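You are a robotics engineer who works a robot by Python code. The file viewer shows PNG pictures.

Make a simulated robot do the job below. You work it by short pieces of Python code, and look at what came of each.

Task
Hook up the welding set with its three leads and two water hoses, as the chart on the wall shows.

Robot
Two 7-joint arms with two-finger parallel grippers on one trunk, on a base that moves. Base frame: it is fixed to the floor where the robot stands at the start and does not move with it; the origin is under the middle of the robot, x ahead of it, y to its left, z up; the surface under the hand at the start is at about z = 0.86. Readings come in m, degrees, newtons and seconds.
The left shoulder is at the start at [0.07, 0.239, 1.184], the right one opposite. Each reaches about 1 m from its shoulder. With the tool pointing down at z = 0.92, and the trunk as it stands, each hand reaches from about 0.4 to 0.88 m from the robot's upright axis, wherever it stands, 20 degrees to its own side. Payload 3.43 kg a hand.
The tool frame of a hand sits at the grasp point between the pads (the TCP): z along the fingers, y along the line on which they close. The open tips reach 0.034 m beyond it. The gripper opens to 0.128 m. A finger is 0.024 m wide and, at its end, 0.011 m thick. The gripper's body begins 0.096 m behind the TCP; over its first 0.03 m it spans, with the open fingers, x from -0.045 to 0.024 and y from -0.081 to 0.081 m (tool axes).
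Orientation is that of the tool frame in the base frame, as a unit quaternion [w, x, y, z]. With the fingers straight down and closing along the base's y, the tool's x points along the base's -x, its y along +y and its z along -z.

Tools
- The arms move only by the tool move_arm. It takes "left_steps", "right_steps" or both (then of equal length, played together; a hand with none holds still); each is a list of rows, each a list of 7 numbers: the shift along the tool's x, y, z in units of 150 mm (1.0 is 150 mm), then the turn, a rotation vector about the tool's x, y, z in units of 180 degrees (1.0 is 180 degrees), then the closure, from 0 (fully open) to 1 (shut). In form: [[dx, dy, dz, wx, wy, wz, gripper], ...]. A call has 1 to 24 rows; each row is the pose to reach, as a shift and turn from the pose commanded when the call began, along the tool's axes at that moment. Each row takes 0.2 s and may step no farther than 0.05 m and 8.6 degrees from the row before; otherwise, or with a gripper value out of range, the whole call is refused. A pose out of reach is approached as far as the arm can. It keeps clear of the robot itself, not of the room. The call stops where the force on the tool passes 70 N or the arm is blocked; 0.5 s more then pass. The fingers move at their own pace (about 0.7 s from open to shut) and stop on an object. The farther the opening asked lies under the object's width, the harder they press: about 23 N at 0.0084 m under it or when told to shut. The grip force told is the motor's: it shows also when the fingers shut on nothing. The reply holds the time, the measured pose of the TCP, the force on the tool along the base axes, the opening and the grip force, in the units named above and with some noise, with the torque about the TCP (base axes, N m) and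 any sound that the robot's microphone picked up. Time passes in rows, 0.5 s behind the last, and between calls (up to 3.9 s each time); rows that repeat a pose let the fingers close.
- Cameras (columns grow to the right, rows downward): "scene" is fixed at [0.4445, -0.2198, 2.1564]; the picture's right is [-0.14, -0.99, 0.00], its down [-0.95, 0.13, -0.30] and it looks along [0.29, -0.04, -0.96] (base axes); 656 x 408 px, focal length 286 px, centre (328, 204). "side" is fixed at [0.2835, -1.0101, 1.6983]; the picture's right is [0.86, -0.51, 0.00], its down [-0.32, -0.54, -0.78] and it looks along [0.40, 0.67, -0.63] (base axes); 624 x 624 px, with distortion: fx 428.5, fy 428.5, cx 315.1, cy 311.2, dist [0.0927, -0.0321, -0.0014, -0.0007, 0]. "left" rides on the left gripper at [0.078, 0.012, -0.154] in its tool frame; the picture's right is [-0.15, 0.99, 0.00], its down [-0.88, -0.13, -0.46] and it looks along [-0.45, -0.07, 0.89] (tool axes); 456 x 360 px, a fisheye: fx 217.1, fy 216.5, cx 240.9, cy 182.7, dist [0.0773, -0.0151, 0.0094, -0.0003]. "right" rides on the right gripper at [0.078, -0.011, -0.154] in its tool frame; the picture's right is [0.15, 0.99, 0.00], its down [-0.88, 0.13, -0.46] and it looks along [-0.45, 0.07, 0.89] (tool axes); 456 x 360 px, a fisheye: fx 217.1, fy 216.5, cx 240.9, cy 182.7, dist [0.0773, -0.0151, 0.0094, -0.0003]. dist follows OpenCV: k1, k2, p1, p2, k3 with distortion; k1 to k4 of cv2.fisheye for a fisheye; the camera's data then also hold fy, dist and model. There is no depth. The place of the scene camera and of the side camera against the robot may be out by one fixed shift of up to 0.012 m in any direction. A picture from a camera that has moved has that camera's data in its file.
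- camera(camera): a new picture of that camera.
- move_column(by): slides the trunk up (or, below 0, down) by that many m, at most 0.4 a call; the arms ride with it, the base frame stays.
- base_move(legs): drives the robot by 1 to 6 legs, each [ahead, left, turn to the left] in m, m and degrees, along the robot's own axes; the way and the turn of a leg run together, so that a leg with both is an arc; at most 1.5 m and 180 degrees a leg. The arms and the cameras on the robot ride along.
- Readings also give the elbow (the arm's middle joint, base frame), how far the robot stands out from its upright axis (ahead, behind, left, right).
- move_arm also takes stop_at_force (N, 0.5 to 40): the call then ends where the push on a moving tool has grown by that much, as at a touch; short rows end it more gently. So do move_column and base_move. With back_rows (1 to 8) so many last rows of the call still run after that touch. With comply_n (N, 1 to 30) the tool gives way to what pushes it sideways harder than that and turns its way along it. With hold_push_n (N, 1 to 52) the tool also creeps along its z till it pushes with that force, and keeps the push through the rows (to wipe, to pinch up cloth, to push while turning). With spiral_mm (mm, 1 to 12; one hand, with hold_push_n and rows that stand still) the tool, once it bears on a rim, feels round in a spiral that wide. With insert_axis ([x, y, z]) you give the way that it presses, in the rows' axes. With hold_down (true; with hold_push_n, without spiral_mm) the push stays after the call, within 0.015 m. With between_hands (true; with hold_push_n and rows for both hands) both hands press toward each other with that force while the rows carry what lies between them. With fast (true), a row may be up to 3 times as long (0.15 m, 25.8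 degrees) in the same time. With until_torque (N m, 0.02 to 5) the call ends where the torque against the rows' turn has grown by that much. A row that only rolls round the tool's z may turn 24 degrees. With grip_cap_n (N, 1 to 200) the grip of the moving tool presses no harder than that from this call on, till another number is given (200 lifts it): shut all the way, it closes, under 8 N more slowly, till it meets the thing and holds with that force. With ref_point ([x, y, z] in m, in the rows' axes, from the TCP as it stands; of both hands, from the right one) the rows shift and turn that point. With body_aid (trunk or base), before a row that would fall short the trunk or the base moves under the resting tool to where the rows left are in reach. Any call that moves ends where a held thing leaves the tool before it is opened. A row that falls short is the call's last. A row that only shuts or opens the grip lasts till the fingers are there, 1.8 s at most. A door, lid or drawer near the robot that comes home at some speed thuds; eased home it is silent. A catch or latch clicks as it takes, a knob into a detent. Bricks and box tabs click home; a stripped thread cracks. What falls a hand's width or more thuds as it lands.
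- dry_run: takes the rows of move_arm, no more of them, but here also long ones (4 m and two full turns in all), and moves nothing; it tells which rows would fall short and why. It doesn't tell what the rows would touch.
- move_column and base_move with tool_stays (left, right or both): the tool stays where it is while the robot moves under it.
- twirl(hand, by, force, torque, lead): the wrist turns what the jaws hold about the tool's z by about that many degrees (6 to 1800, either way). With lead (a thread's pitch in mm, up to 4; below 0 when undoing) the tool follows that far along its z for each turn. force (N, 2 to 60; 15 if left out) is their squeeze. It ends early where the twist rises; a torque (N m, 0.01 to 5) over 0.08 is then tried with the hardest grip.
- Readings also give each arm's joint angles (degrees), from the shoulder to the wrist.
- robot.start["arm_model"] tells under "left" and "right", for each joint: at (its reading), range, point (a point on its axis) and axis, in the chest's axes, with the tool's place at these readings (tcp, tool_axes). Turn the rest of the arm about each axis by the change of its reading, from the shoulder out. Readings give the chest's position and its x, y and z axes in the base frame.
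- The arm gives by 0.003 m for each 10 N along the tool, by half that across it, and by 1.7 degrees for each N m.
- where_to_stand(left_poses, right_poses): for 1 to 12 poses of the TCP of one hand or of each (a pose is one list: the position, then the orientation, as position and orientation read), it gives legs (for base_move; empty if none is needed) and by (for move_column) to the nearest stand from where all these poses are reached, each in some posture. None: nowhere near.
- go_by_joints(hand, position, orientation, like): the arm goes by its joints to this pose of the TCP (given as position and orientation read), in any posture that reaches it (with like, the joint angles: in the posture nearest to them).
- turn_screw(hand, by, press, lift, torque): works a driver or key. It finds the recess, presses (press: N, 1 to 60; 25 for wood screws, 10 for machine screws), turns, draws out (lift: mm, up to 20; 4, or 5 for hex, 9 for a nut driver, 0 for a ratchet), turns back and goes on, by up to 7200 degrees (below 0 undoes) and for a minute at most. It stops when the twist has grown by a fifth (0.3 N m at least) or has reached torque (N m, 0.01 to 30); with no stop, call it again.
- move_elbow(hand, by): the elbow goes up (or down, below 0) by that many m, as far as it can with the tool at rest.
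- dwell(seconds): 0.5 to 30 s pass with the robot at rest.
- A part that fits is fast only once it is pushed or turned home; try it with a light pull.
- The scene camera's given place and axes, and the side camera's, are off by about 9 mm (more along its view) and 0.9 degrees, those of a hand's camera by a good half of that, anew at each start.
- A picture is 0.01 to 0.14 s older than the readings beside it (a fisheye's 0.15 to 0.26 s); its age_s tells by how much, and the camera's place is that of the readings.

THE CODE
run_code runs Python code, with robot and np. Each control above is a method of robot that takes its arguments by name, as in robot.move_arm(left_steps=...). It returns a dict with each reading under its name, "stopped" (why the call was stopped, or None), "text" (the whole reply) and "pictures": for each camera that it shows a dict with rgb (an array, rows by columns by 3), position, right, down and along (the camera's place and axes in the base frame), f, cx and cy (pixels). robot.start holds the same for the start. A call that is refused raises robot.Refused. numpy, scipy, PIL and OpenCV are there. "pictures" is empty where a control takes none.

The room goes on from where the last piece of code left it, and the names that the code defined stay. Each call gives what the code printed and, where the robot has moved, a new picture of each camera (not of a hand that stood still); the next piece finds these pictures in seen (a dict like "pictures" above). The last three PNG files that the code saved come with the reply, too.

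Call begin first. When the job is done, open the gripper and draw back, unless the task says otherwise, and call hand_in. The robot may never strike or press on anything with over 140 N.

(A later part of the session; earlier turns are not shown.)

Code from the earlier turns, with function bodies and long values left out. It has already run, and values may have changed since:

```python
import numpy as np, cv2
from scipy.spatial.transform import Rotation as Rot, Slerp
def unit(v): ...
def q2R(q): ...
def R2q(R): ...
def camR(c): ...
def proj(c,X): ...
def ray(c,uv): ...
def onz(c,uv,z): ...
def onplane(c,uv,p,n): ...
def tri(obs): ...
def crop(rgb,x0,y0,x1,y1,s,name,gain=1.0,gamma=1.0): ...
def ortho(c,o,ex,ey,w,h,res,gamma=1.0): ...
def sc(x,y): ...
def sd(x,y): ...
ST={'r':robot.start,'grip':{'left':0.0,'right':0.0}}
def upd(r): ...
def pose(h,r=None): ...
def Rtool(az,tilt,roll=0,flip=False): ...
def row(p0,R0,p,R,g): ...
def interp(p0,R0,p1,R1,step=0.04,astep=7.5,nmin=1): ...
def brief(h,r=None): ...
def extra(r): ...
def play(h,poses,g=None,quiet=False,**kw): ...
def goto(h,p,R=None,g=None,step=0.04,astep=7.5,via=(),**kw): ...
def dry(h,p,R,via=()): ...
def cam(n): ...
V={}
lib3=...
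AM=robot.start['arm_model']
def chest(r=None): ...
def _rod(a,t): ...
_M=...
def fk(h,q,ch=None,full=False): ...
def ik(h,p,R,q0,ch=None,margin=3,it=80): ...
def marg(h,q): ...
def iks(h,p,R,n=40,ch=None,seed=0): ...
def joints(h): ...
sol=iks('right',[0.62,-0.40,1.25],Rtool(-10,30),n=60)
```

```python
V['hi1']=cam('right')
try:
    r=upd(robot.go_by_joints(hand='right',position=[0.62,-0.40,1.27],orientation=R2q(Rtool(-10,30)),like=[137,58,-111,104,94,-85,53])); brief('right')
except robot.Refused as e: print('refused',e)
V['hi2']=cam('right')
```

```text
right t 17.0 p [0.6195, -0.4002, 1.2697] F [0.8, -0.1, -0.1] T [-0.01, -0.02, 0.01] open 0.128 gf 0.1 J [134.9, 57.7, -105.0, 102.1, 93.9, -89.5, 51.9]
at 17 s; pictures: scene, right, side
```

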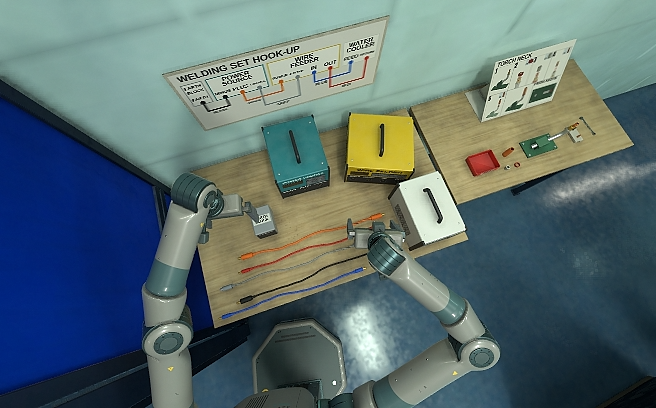

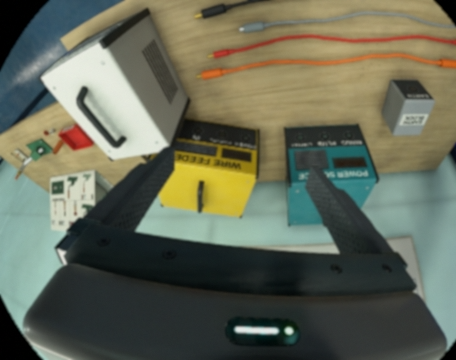

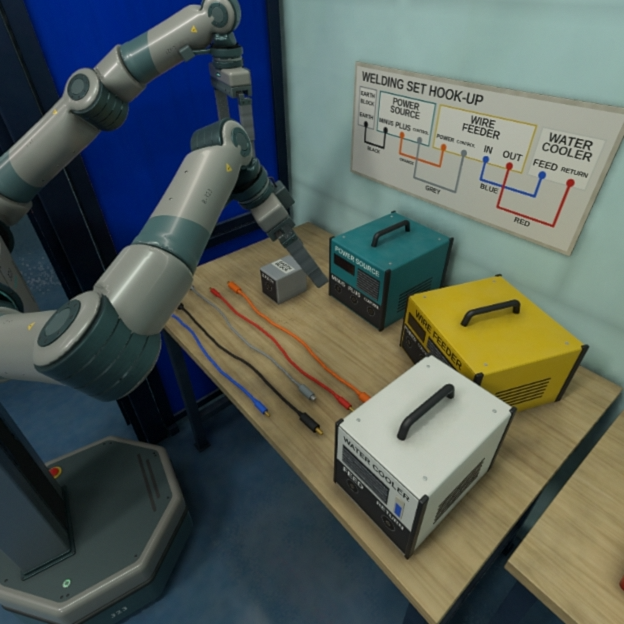

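```python
lib4 = r'''
TZ=0.86
# boxes: centre of front face (x,y), heading of inward normal, width, depth, top z
BOX={'ps':(0.917,-0.18,8.0,0.232,0.255,1.08),'wf':(0.92,-0.513,-10.7,0.29,0.255,1.045),'wc':(0.593,-0.707,11.0,0.19,0.255,1.05),'eb':(0.727,0.027,9.0,0.08,0.10,0.945)}
def boxdist(Pn,b,z0=None):
    x,y,a,w,d,zt=b; a=np.radians(a); n=np.array([np.cos(a),np.sin(a)]); l=np.array([-n[1],n[0]])
    u=(Pn[:,:2]-[x,y])@n; v=(Pn[:,:2]-[x,y])@l
    q=np.stack([np.abs(u-d/2)-d/2,np.abs(v)-w/2,Pn[:,2]-zt],1)
    return np.linalg.norm(np.maximum(q,0),axis=1)+np.minimum(q.max(1),0)
def obst():
    o=dict(BOX)
    for k in('ps','wf','wc'):
        x,y,a,w,d,zt=BOX[k]; n=np.array([np.cos(np.radians(a)),np.sin(np.radians(a))])
        o[k+'_h']=(x+n[0]*0.06,y+n[1]*0.06,a,0.02,d-0.12,zt+0.045)
    return o
def _grid(xs,ys,zs): return np.array([[x,y,z] for x in xs for y in ys for z in zs])
def handpts(h,op):
    f=np.r_[_grid([-.012,.012],[op/2,op/2+.011],np.linspace(-.0,.036,4)),_grid([-.012,.012],[op/2,op/2+.018],np.linspace(-.096,0,8))]
    f=np.r_[f,f*[1,-1,1]]
    w=0.081
    b=np.r_[_grid([-.045,-.01,.024],np.linspace(-w,w,9),[-.096,-.126]),_grid([-.045,0,.045],np.linspace(-.07,.07,7),[-.15,-.18])]
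    s=1 if h=='left' else -1
    c=_grid([.058,.098],[s*.012-.025,s*.012+.025],[-.145,-.185])
    return {'fing':f,'body':b,'cam':c}
def clear(h,p,R,op=0.128,q=None,ch=None):
    out={}; O=obst()
    parts={k:(np.array(p)+v@R.T,0) for k,v in handpts(h,op).items()}
    parts['wrist']=(np.array(p)+np.outer(np.linspace(-.19,-.24,3),R[:,2]),0.058)
    if q is not None:
        pts=fk(h,q,ch,True)[2]
        parts['fore']=(np.linspace(pts[3],pts[5],10),0.058); parts['upper']=(np.linspace(pts[1],pts[3],10),0.07)
    for k,(Pn,rad) in parts.items():
        ds={n:boxdist(Pn,b).min()-rad for n,b in O.items()}
        ds['table']=boxdist(Pn,(0.47,-0.3,10.6,1.17,0.75,TZ)).min()-rad
        n=min(ds,key=ds.get); out[k]=(n,round(float(ds[n]),3))
    return out
def check(h,p,R,op=0.128,q0=None,via=(),ch=None,verbose=True):
    p0,R0=pose(h); q=joints(h) if q0 is None else q0; worst={}
    if q0 is not None: p0,R0=fk(h,q0,ch)
    for pv,Rv in list(via)+[(p,R)]:
        for a,b in interp(p0,R0,np.array(pv,float),Rv,0.02,5):
            q,ok=ik(h,a,b,q,ch,margin=0.5)
            for k,v in clear(h,a,b,op,q,ch).items():
                if k not in worst or v[1]<worst[k][1]: worst[k]=v
        p0,R0=np.array(pv,float),Rv
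    if verbose: print('ok' if ok else 'IKFAIL',q.round(0),worst)
    return min(v[1] for v in worst.values())
def view(c,name,s=3,gamma=0.8,box=None,rot=True):
    x0,y0,x1,y1=box or (0,0,456,260)
    im=crop(c['rgb'],x0,y0,x1,y1,s,None,gamma=gamma); im.save(name)
'''
open('lib4.py','w').write(lib4); exec(lib4)
pA=np.array([0.80,-0.44,0.97]);RA=Rtool(-30,35)
m=check('right',pA,RA)
if m>0.02:
    goto('right',pA,RA); robot.dwell(seconds=0.5); V['wf1']=cam('right'); view(V['wf1'],'a.png')
```

```text
ok [ 103.   45. -116.   81.   67.  -62.   76.] {'fing': ('wc', 0.051), 'body': ('wc', 0.082), 'cam': ('table', 0.173), 'wrist': ('wc', 0.155), 'fore': ('wc', 0.173), 'upper': ('wc', 0.214)}
right t 20.0 p [0.7981, -0.4421, 0.9711] F [0.8, 0.1, -0.8] T [0.03, 0.02, 0.03] open 0.128 gf 0.1 J [103.8, 45.6, -116.0, 82.6, 66.4, -63.1, 76.4]  
    right joints allow a turn about the tool's z of: [100.0, -250.0]
at 20 s; pictures: scene, right, side, a.png
```

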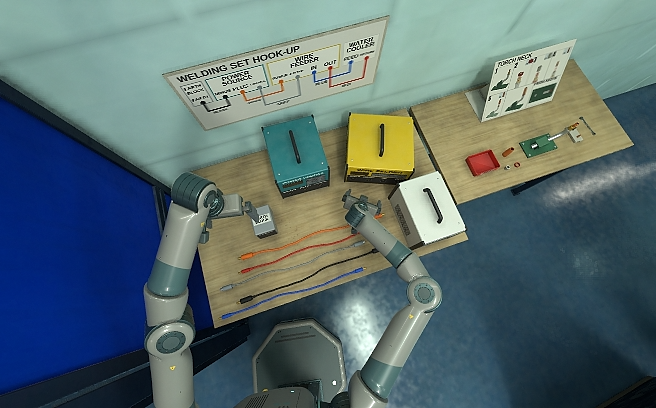

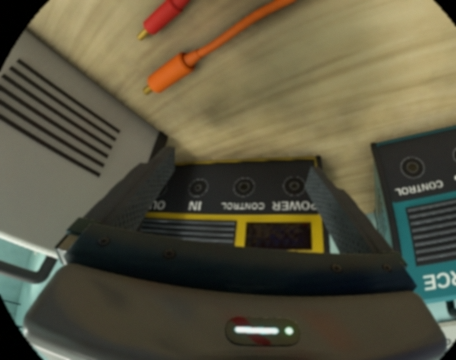

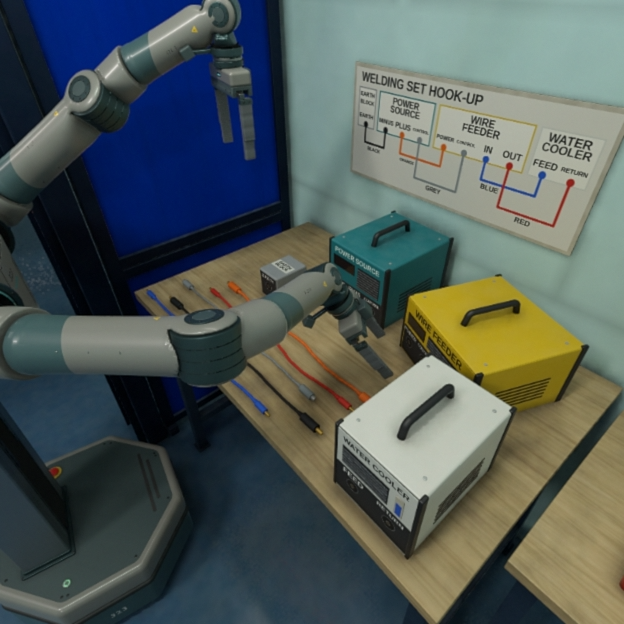

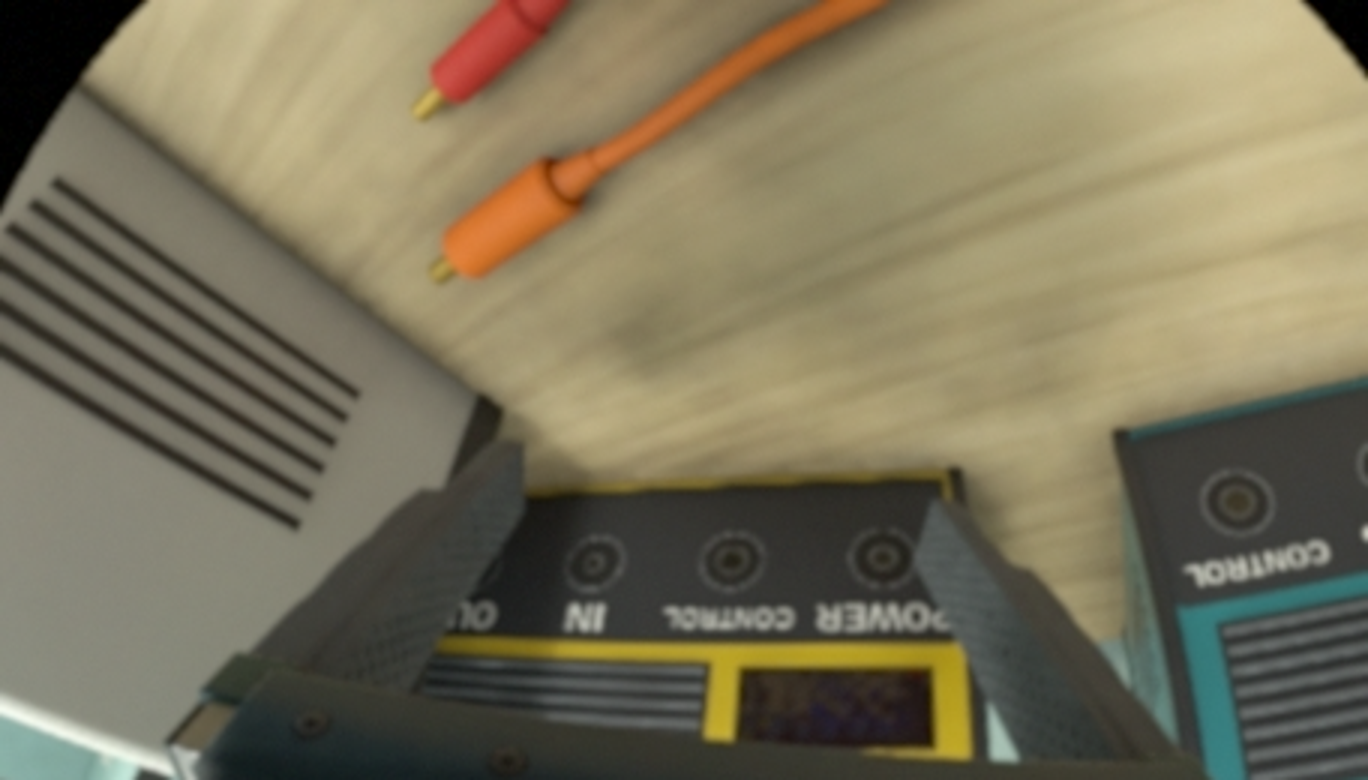

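```python
def snap(h,name,n=3):
    upd(robot.dwell(seconds=0.6))
    cs=[cam(h) for i in range(n)]
    c=dict(cs[-1]); c['rgb']=np.mean([x['rgb'] for x in cs],0).round().astype(np.uint8)
    c['tp'],c['tR']=pose(h); c['hand']=h; c['op']=ST['r'][h+'_opening']; V[name]=c; return c
def safego(h,p,R,via=(),op=None,lim=0.015,**kw):
    op=op or ST['r'][h+'_opening']
    m=check(h,np.array(p,float),R,op,via=via)
    if m<lim: raise Exception('too close')
    return goto(h,p,R,via=via,**kw)
c=snap('right','wf1'); print(c['tp'],c['position'],c['tR'].T@(c['position']-c['tp']),c['tR'].T@camR(c))
safego('right',[0.84,-0.45,0.95],Rtool(-45,45)); view(snap('right','wf2'),'a.png'); print(pose('right')[0])
safego('right',[0.86,-0.44,0.94],Rtool(-10,55)); view(snap('right','wf3'),'b.png'); print(pose('right')[0])
safego('right',[0.85,-0.19,0.94],Rtool(8,55),via=[([0.82,-0.32,0.96],Rtool(0,55))]); view(snap('right','ps2'),'c.png'); print(pose('right')[0])
```

```text
[ 0.7999 -0.442   0.9717] [ 0.6622 -0.3764  1.0527] [ 0.0781 -0.0129 -0.1535] [[ 0.1442 -0.8807 -0.4511]
 [ 0.9895  0.1281  0.0665]
 [-0.0008 -0.456   0.8899]]
ok [  98.   36. -118.   72.   56.  -67.   95.] {'fing': ('wf', 0.02), 'body': ('wf', 0.075), 'cam': ('table', 0.123), 'wrist': ('ps', 0.14), 'fore': ('ps', 0.16), 'upper': ('wc', 0.195)}
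right t 22.3 p [0.8388, -0.4511, 0.9506] F [0.2, 0.4, 0.5] T [0.0, -0.03, 0.02] open 0.128 gf 0.1 J [99.6, 36.6, -119.3, 73.0, 56.3, -66.9, 95.7]  
    right joints allow a turn about the tool's z of: [90.0, -270.0]
[ 0.8402 -0.4497  0.9502]
ok [  98.   47. -122.   80.   37.  -36.   84.] {'fing': ('wf', 0.021), 'body': ('wc', 0.059), 'cam': ('table', 0.083), 'wrist': ('wc', 0.114), 'fore': ('wc', 0.119), 'upper': ('wc', 0.191)}
right t 24.5 p [0.862, -0.44, 0.9392] F [0.6, -0.1, 0.9] T [0.02, 0.01, -0.02] open 0.128 gf 0.0 J [97.0, 47.2, -119.9, 80.8, 36.2, -36.8, 83.2]  
    right joints allow a turn about the tool's z of: [290.0, -280.0]
[ 0.8618 -0.4401  0.9392]
ok [  95.   33. -116.   88.   33.  -41.   86.] {'fing': ('ps', 0.031), 'body': ('wc', 0.075), 'cam': ('table', 0.083), 'wrist': ('wc', 0.128), 'fore': ('wc', 0.125), 'upper': ('wc', 0.187)}
right t 27.7 p [0.8496, -0.1887, 0.9424] F [0.1, -0.2, 0.3] T [-0.06, 0.0, 0.02] open 0.128 gf 0.1 J [96.0, 33.1, -116.3, 89.5, 33.0, -41.6, 86.0]  
    right joints allow a turn about the tool's z of: [190.0, -290.0]
[ 0.8495 -0.1889  0.9425]
at 28 s; pictures: scene, right, side, a.png, b.png, c.png
```

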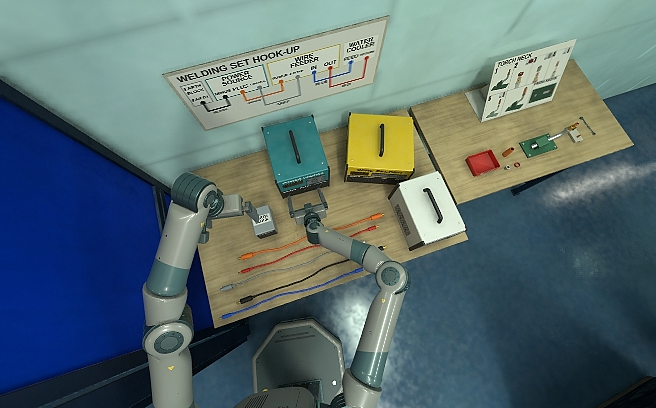

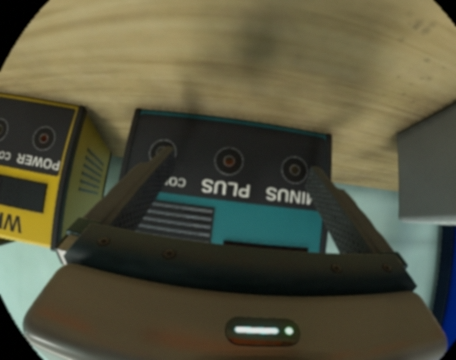

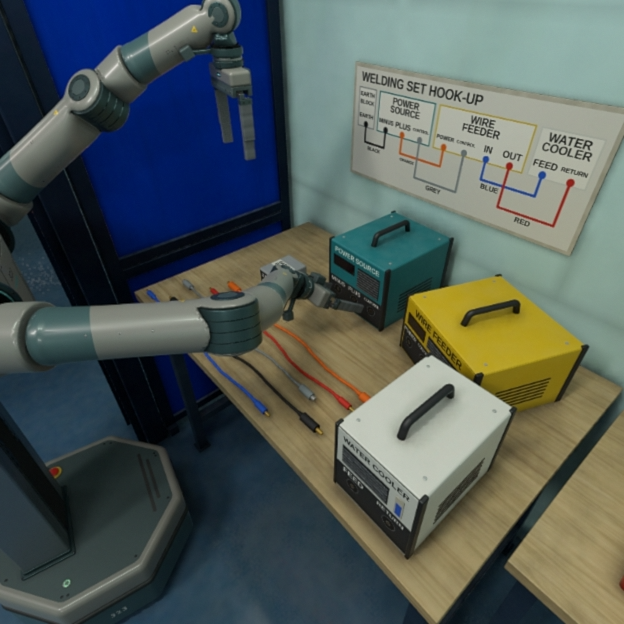

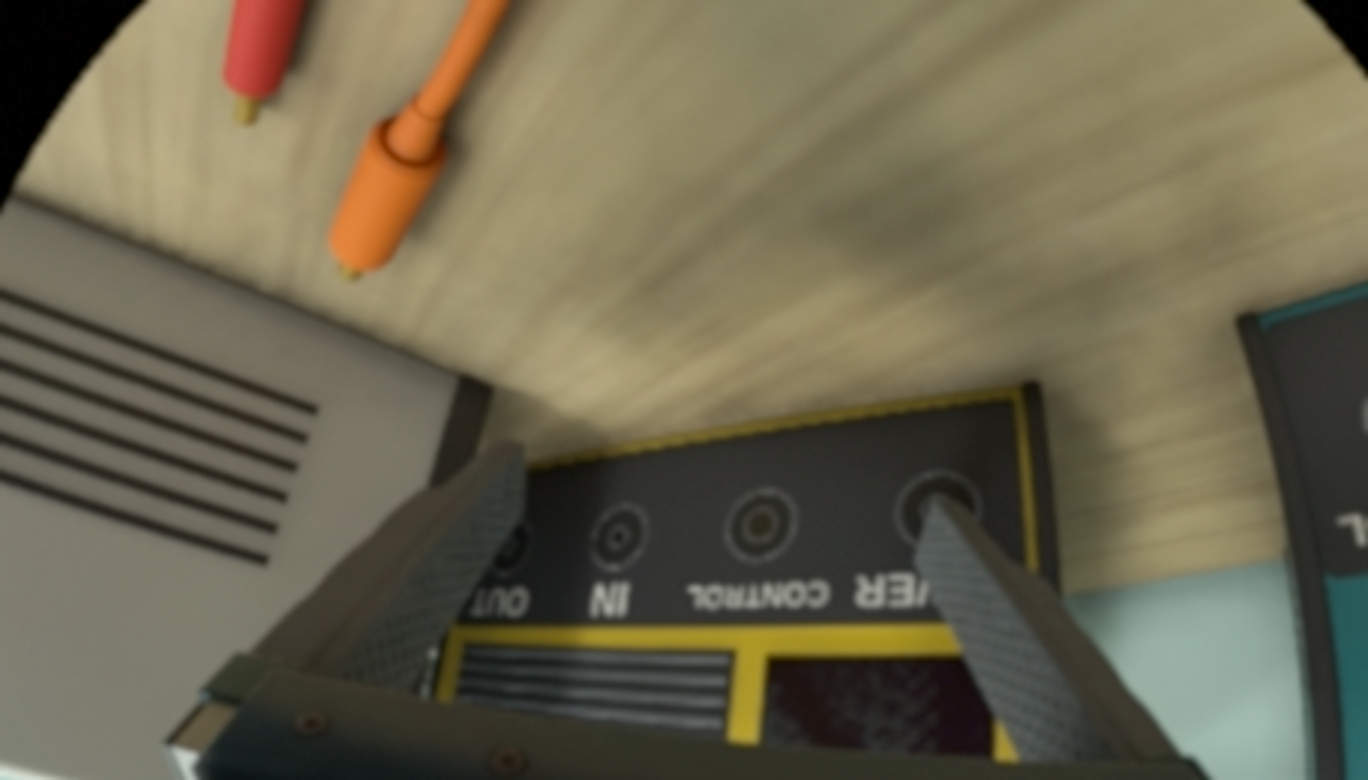

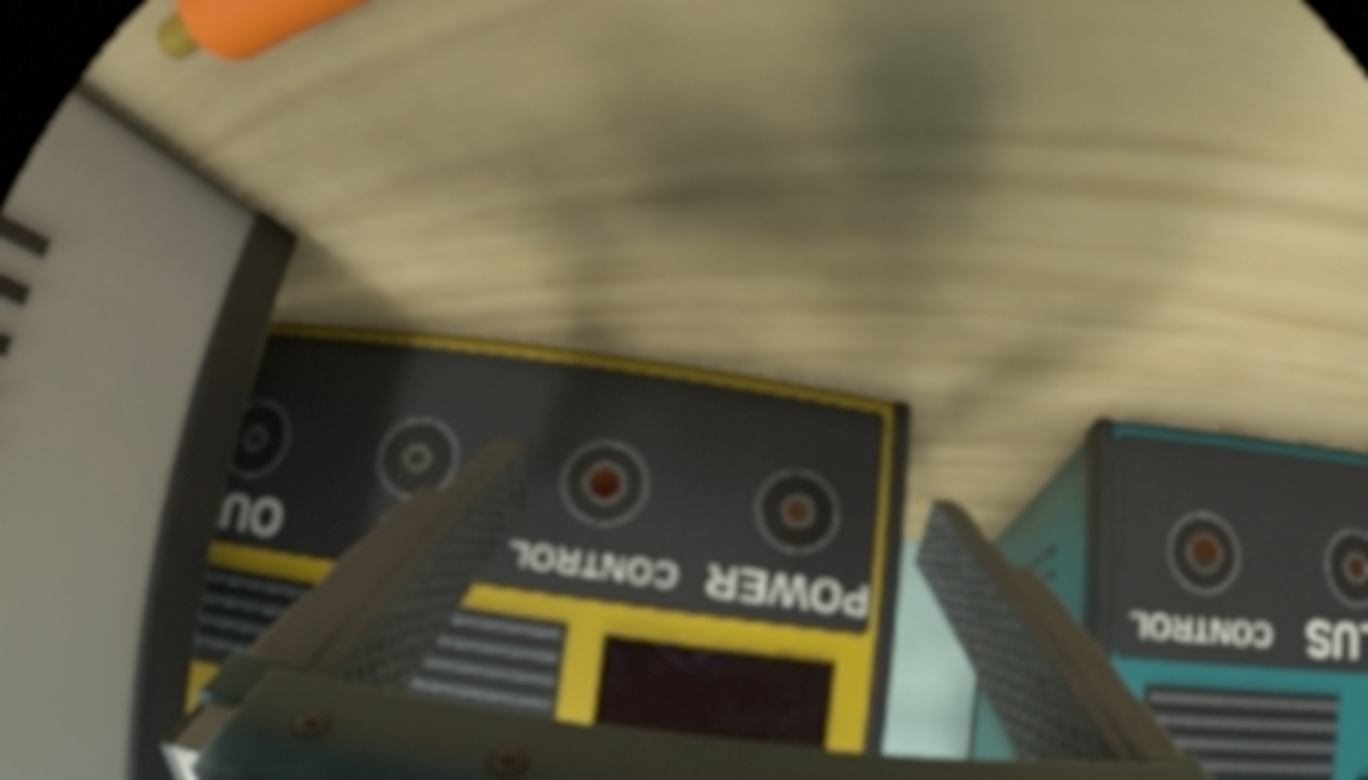

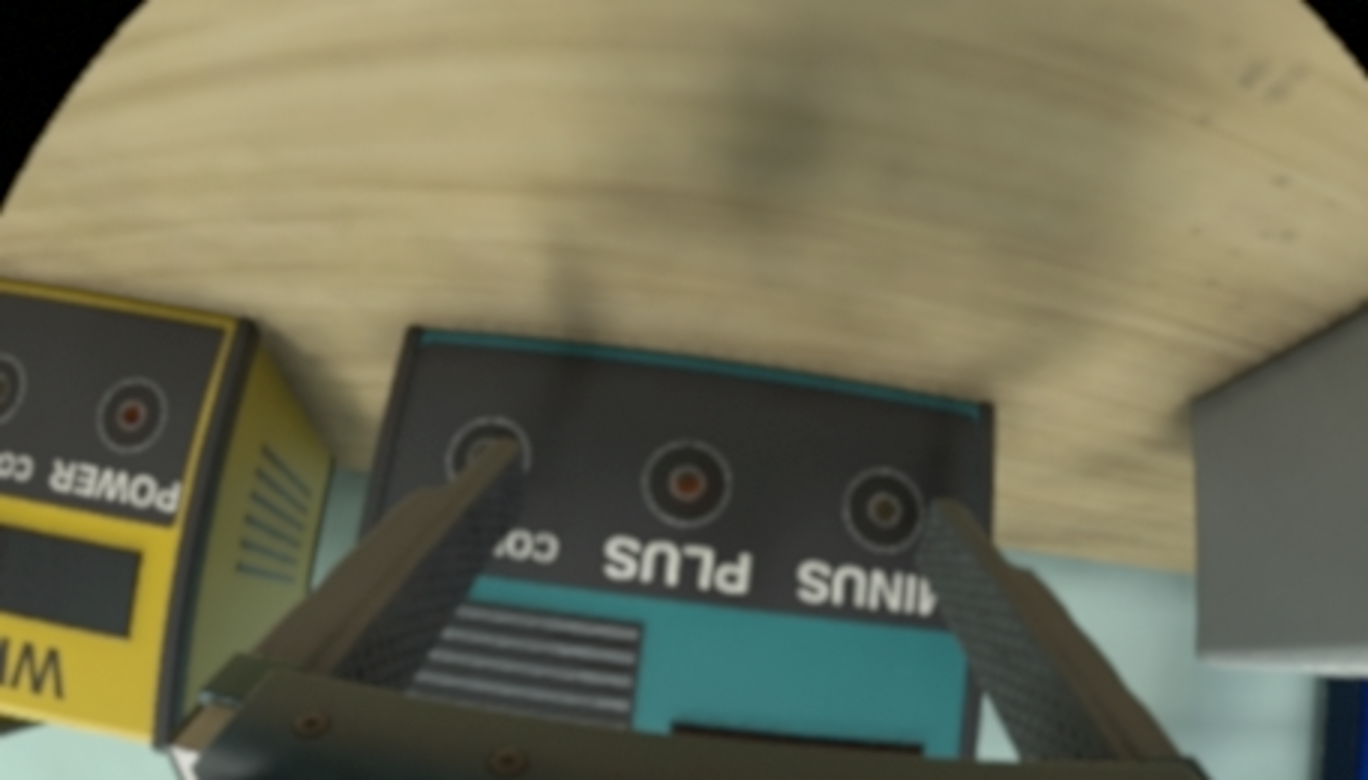

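```python
for k in('wf1','wf2','wf3','ps2'):
    c=V[k]; print(k,c['tp'],c['tR'].T@(c['position']-c['tp']),(c['tR'].T@camR(c)).ravel())
for i in range(4):
    r=upd(robot.dwell(seconds=0.5)); c=cam('right'); print(r['right_position'],r['right_orientation'],c['position'],c['along'],r['robot x, y, heading'],r['chest position'])
```

```text
wf1 [ 0.7999 -0.442   0.9717] [ 0.0781 -0.0129 -0.1535] [ 0.1442 -0.8807 -0.4511  0.9895  0.1281  0.0665 -0.0008 -0.456   0.8899]
wf2 [ 0.8402 -0.4497  0.9502] [ 0.0771 -0.0135 -0.1538] [ 0.1449 -0.8811 -0.4503  0.9894  0.1303  0.0636  0.0026 -0.4548  0.8907]
wf3 [ 0.8618 -0.4401  0.9392] [ 0.0795 -0.0137 -0.1522] [ 0.148  -0.8792 -0.4529  0.989   0.1316  0.0678 -0.0001 -0.458   0.8889]
ps2 [ 0.8495 -0.1889  0.9425] [ 0.0786 -0.0125 -0.1539] [ 0.1448 -0.8811 -0.4501  0.9894  0.1289  0.066  -0.0001 -0.4549  0.8905]
[0.8495, -0.1889, 0.9425] [0.46, -0.062, 0.885, 0.033] [ 0.6818 -0.2253  0.9666] [ 0.9685  0.2038 -0.1431] [0.002, 0.0014, 0.1] [0.0054, -0.0002, 1.1855]
[0.8495, -0.1889, 0.9425] [0.46, -0.062, 0.885, 0.033] [ 0.6817 -0.2253  0.9665] [ 0.9685  0.2038 -0.1431] [0.002, 0.0014, 0.1] [0.0054, -0.0002, 1.1855]
[0.8495, -0.1889, 0.9425] [0.46, -0.062, 0.885, 0.033] [ 0.6817 -0.2253  0.9665] [ 0.9685  0.2038 -0.1432] [0.002, 0.0014, 0.1] [0.0054, -0.0002, 1.1855]
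[0.8495, -0.1889, 0.9425] [0.46, -0.062, 0.885, 0.033] [ 0.6817 -0.2253  0.9665] [ 0.9685  0.2038 -0.1431] [0.002, 0.0014, 0.1] [0.0054, -0.0002, 1.1855]
at 30 s; pictures: scene, side
```

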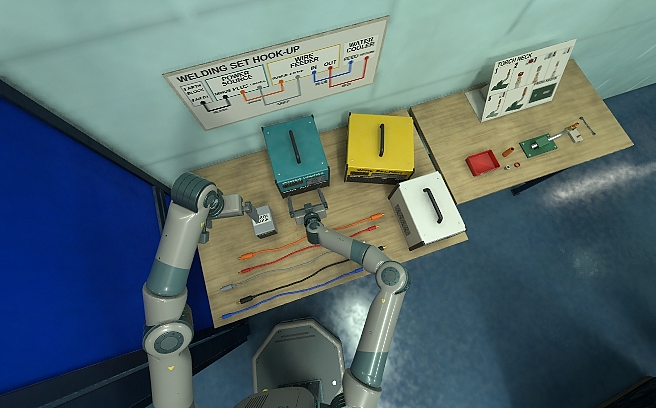

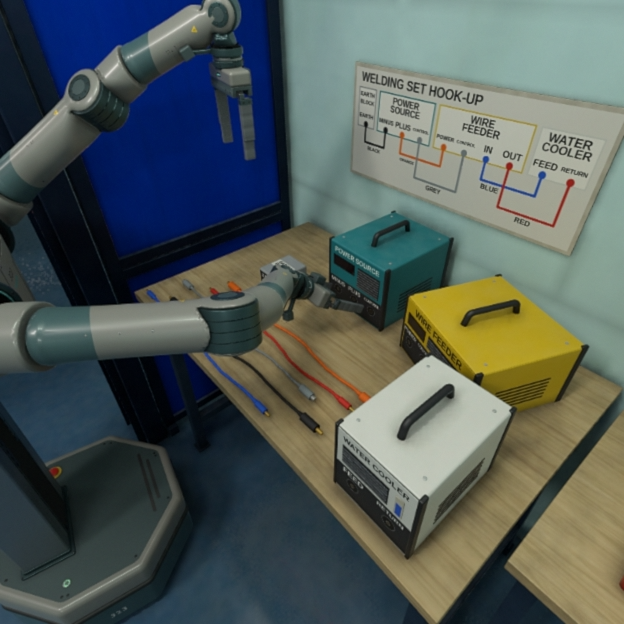

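```python
safego('right',[0.84,-0.22,0.97],Rtool(35,40)); view(snap('right','ps3'),'a.png')
safego('right',[0.66,-0.01,0.95],Rtool(20,50),via=[([0.68,-0.1,0.99],Rtool(25,45))]); view(snap('right','eb1'),'b.png')
safego('right',[0.68,-0.10,0.97],Rtool(45,35)); view(snap('right','eb2'),'c.png')
```

```text
ok [ 105.   34. -125.   75.  113.  -28.   -4.] {'fing': ('ps', 0.019), 'body': ('ps', 0.069), 'cam': ('table', 0.096), 'wrist': ('ps', 0.136), 'fore': ('ps', 0.17), 'upper': ('wc', 0.202)}
right t 32.0 p [0.841, -0.2208, 0.9693] F [-0.1, 0.1, 0.2] T [-0.03, -0.01, 0.02] open 0.128 gf 0.0 J [102.9, 35.6, -119.6, 76.0, 105.6, -31.4, 0.5]  
    right joints allow a turn about the tool's z of: [200.0, -170.0]
ok [  99.   23. -116.  118.   32.  -62.   99.] {'fing': ('ps', 0.032), 'body': ('ps', 0.084), 'cam': ('table', 0.108), 'wrist': ('ps', 0.15), 'fore': ('ps', 0.184), 'upper': ('wc', 0.226)}
right t 35.4 p [0.6607, -0.0091, 0.9487] F [0.0, -0.8, 0.7] T [0.0, 0.0, 0.01] open 0.128 gf 0.0 J [96.7, 24.3, -112.0, 118.2, 31.9, -65.0, 95.7]  
    right joints allow a turn about the tool's z of: [170.0, -310.0]
ok [ 115.   32. -131.  106.   83.  -27.   34.] {'fing': ('eb', 0.055), 'body': ('table', 0.138), 'cam': ('table', 0.117), 'wrist': ('table', 0.162), 'fore': ('table', 0.193), 'upper': ('wc', 0.227)}
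right t 37.6 p [0.6769, -0.1, 0.972] F [0.0, 0.9, 0.7] T [-0.01, 0.0, 0.02] open 0.128 gf 0.0 J [112.4, 34.4, -124.9, 107.9, 81.0, -32.8, 34.6]  
    right joints allow a turn about the tool's z of: [140.0, -210.0]
at 38 s; pictures: scene, right, side, a.png, b.png, c.png
```

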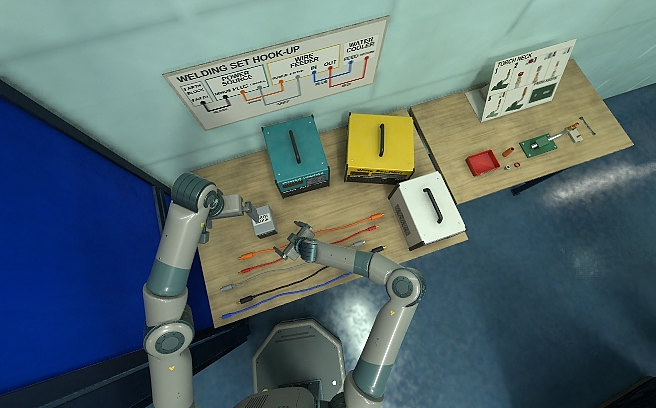

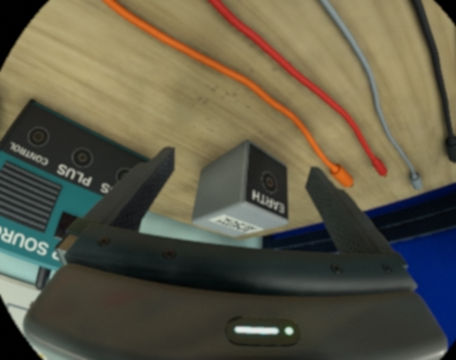

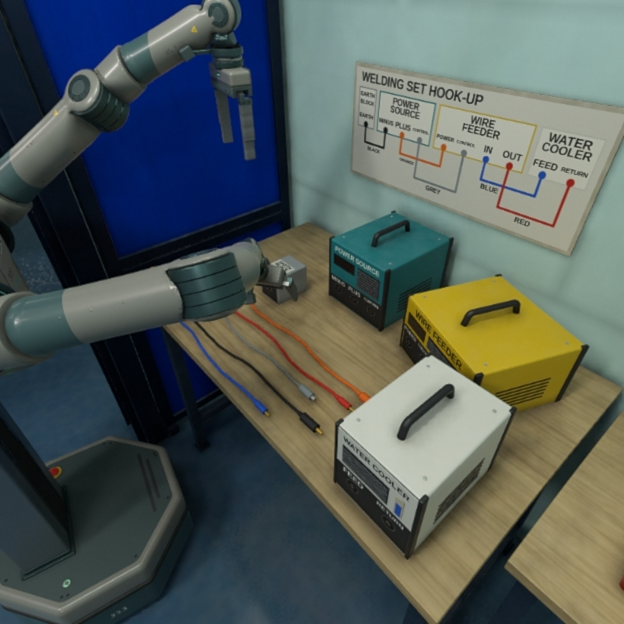

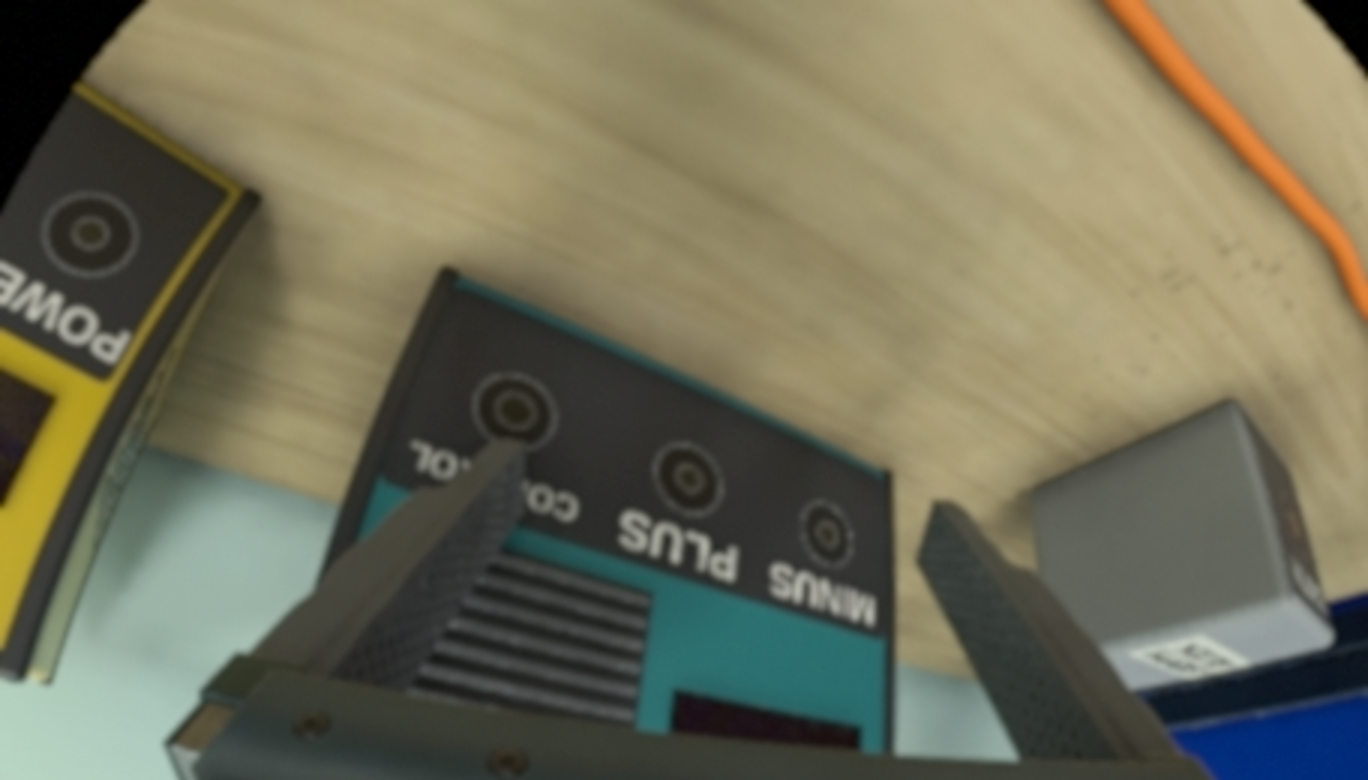

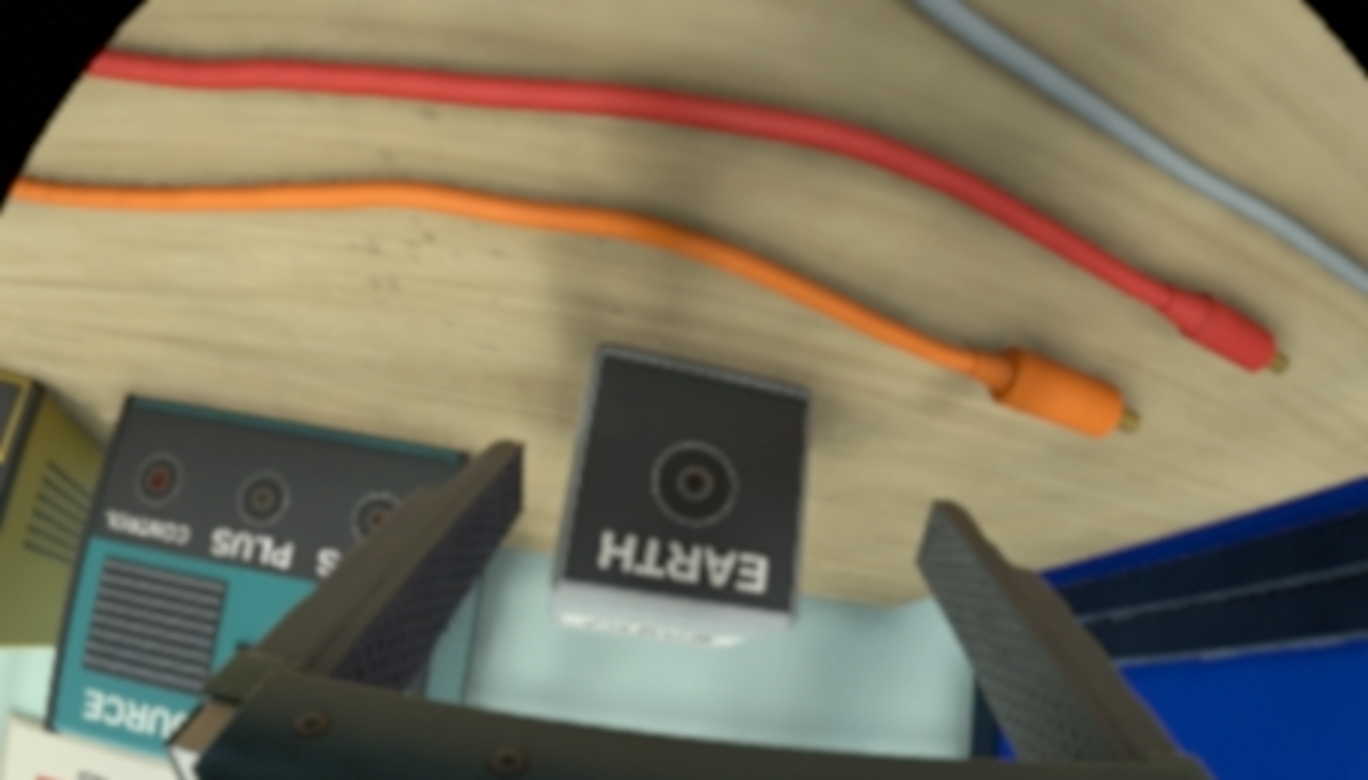

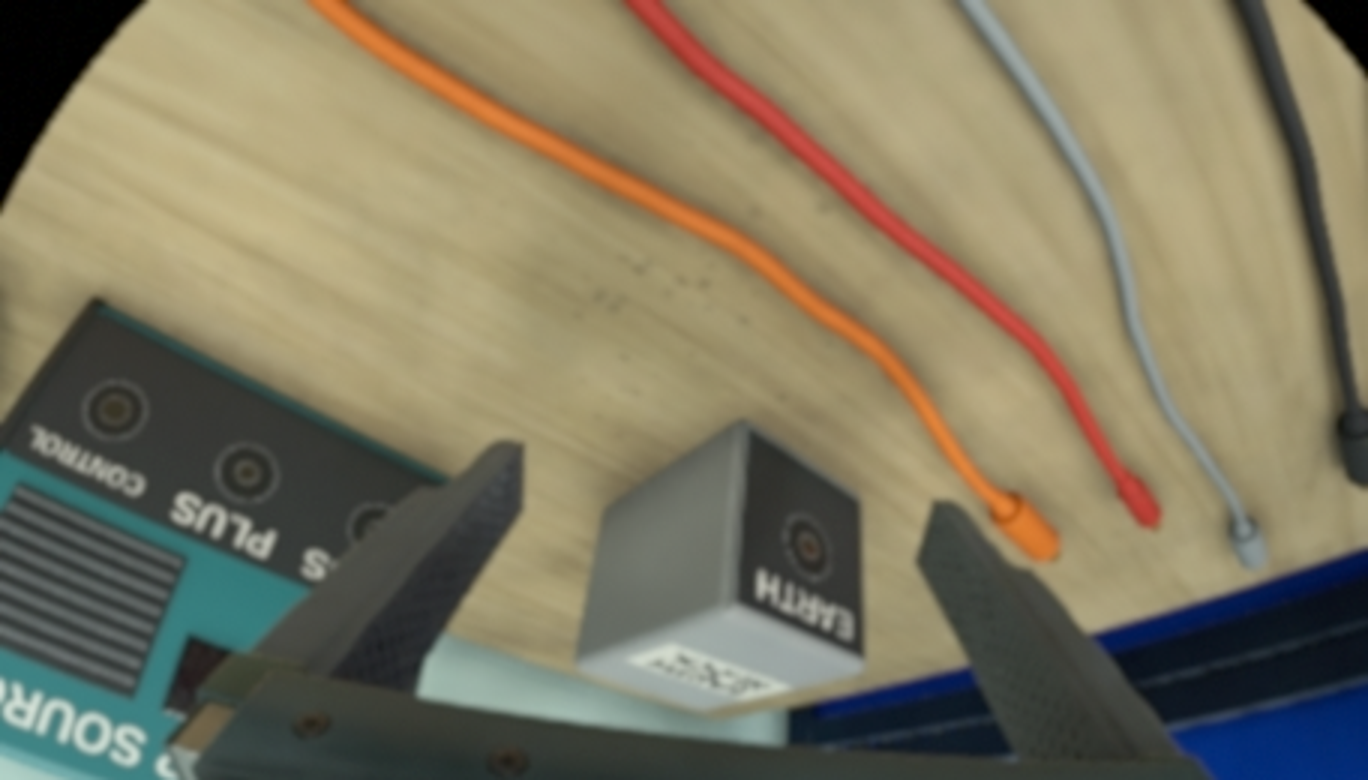

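```python
safego('right',[0.48,-0.62,0.98],Rtool(-25,35),via=[([0.56,-0.4,1.02],Rtool(0,30))]); view(snap('right','wc1'),'a.png')
safego('right',[0.52,-0.71,0.95],Rtool(0,45)); view(snap('right','wc2'),'b.png')
safego('right',[0.50,-0.76,0.99],Rtool(25,25)); view(snap('right','wc3'),'c.png')
```

```text
ok [ 140.  103. -133.  122.   59.  -77.   48.] {'fing': ('wc', 0.049), 'body': ('wc', 0.106), 'cam': ('table', 0.179), 'wrist': ('wc', 0.157), 'fore': ('wc', 0.197), 'upper': ('wc', 0.269)}
right t 42.4 p [0.4843, -0.6197, 0.9761] F [-0.3, -0.6, -0.5] T [0.04, -0.02, 0.03] open 0.128 gf 0.0 J [120.9, 100.0, -118.6, 123.1, 59.1, -71.8, 52.7]  
    right joints allow a turn about the tool's z of: [120.0, -220.0]
ok [ 120.  103. -123.   99.   86.  -43.   -4.] {'fing': ('wc', 0.023), 'body': ('wc', 0.087), 'cam': ('wc', 0.204), 'wrist': ('wc', 0.144), 'fore': ('wc', 0.183), 'upper': ('table', 0.431)}
right t 44.5 p [0.5172, -0.7099, 0.954] F [0.0, 0.5, 0.3] T [-0.05, -0.01, 0.01] open 0.128 gf 0.0 J [121.6, 104.3, -122.2, 99.7, 84.9, -44.3, -3.5]  
    right joints allow a turn about the tool's z of: [170.0, -160.0]
ok [ 123.   91. -119.   73.  106.  -75.  -44.] {'fing': ('wc', 0.036), 'body': ('wc', 0.095), 'cam': ('wc', 0.208), 'wrist': ('wc', 0.154), 'fore': ('wc', 0.193), 'upper': ('wc', 0.427)}
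right t 46.7 p [0.5007, -0.7613, 0.9906] F [-0.2, 0.0, -0.7] T [-0.01, 0.02, 0.02] open 0.128 gf 0.1 J [121.3, 90.8, -116.6, 73.2, 105.4, -76.3, -44.0]  
    right joints allow a turn about the tool's z of: [210.0, -120.0]
at 47 s; pictures: scene, right, side, a.png, b.png, c.png
```

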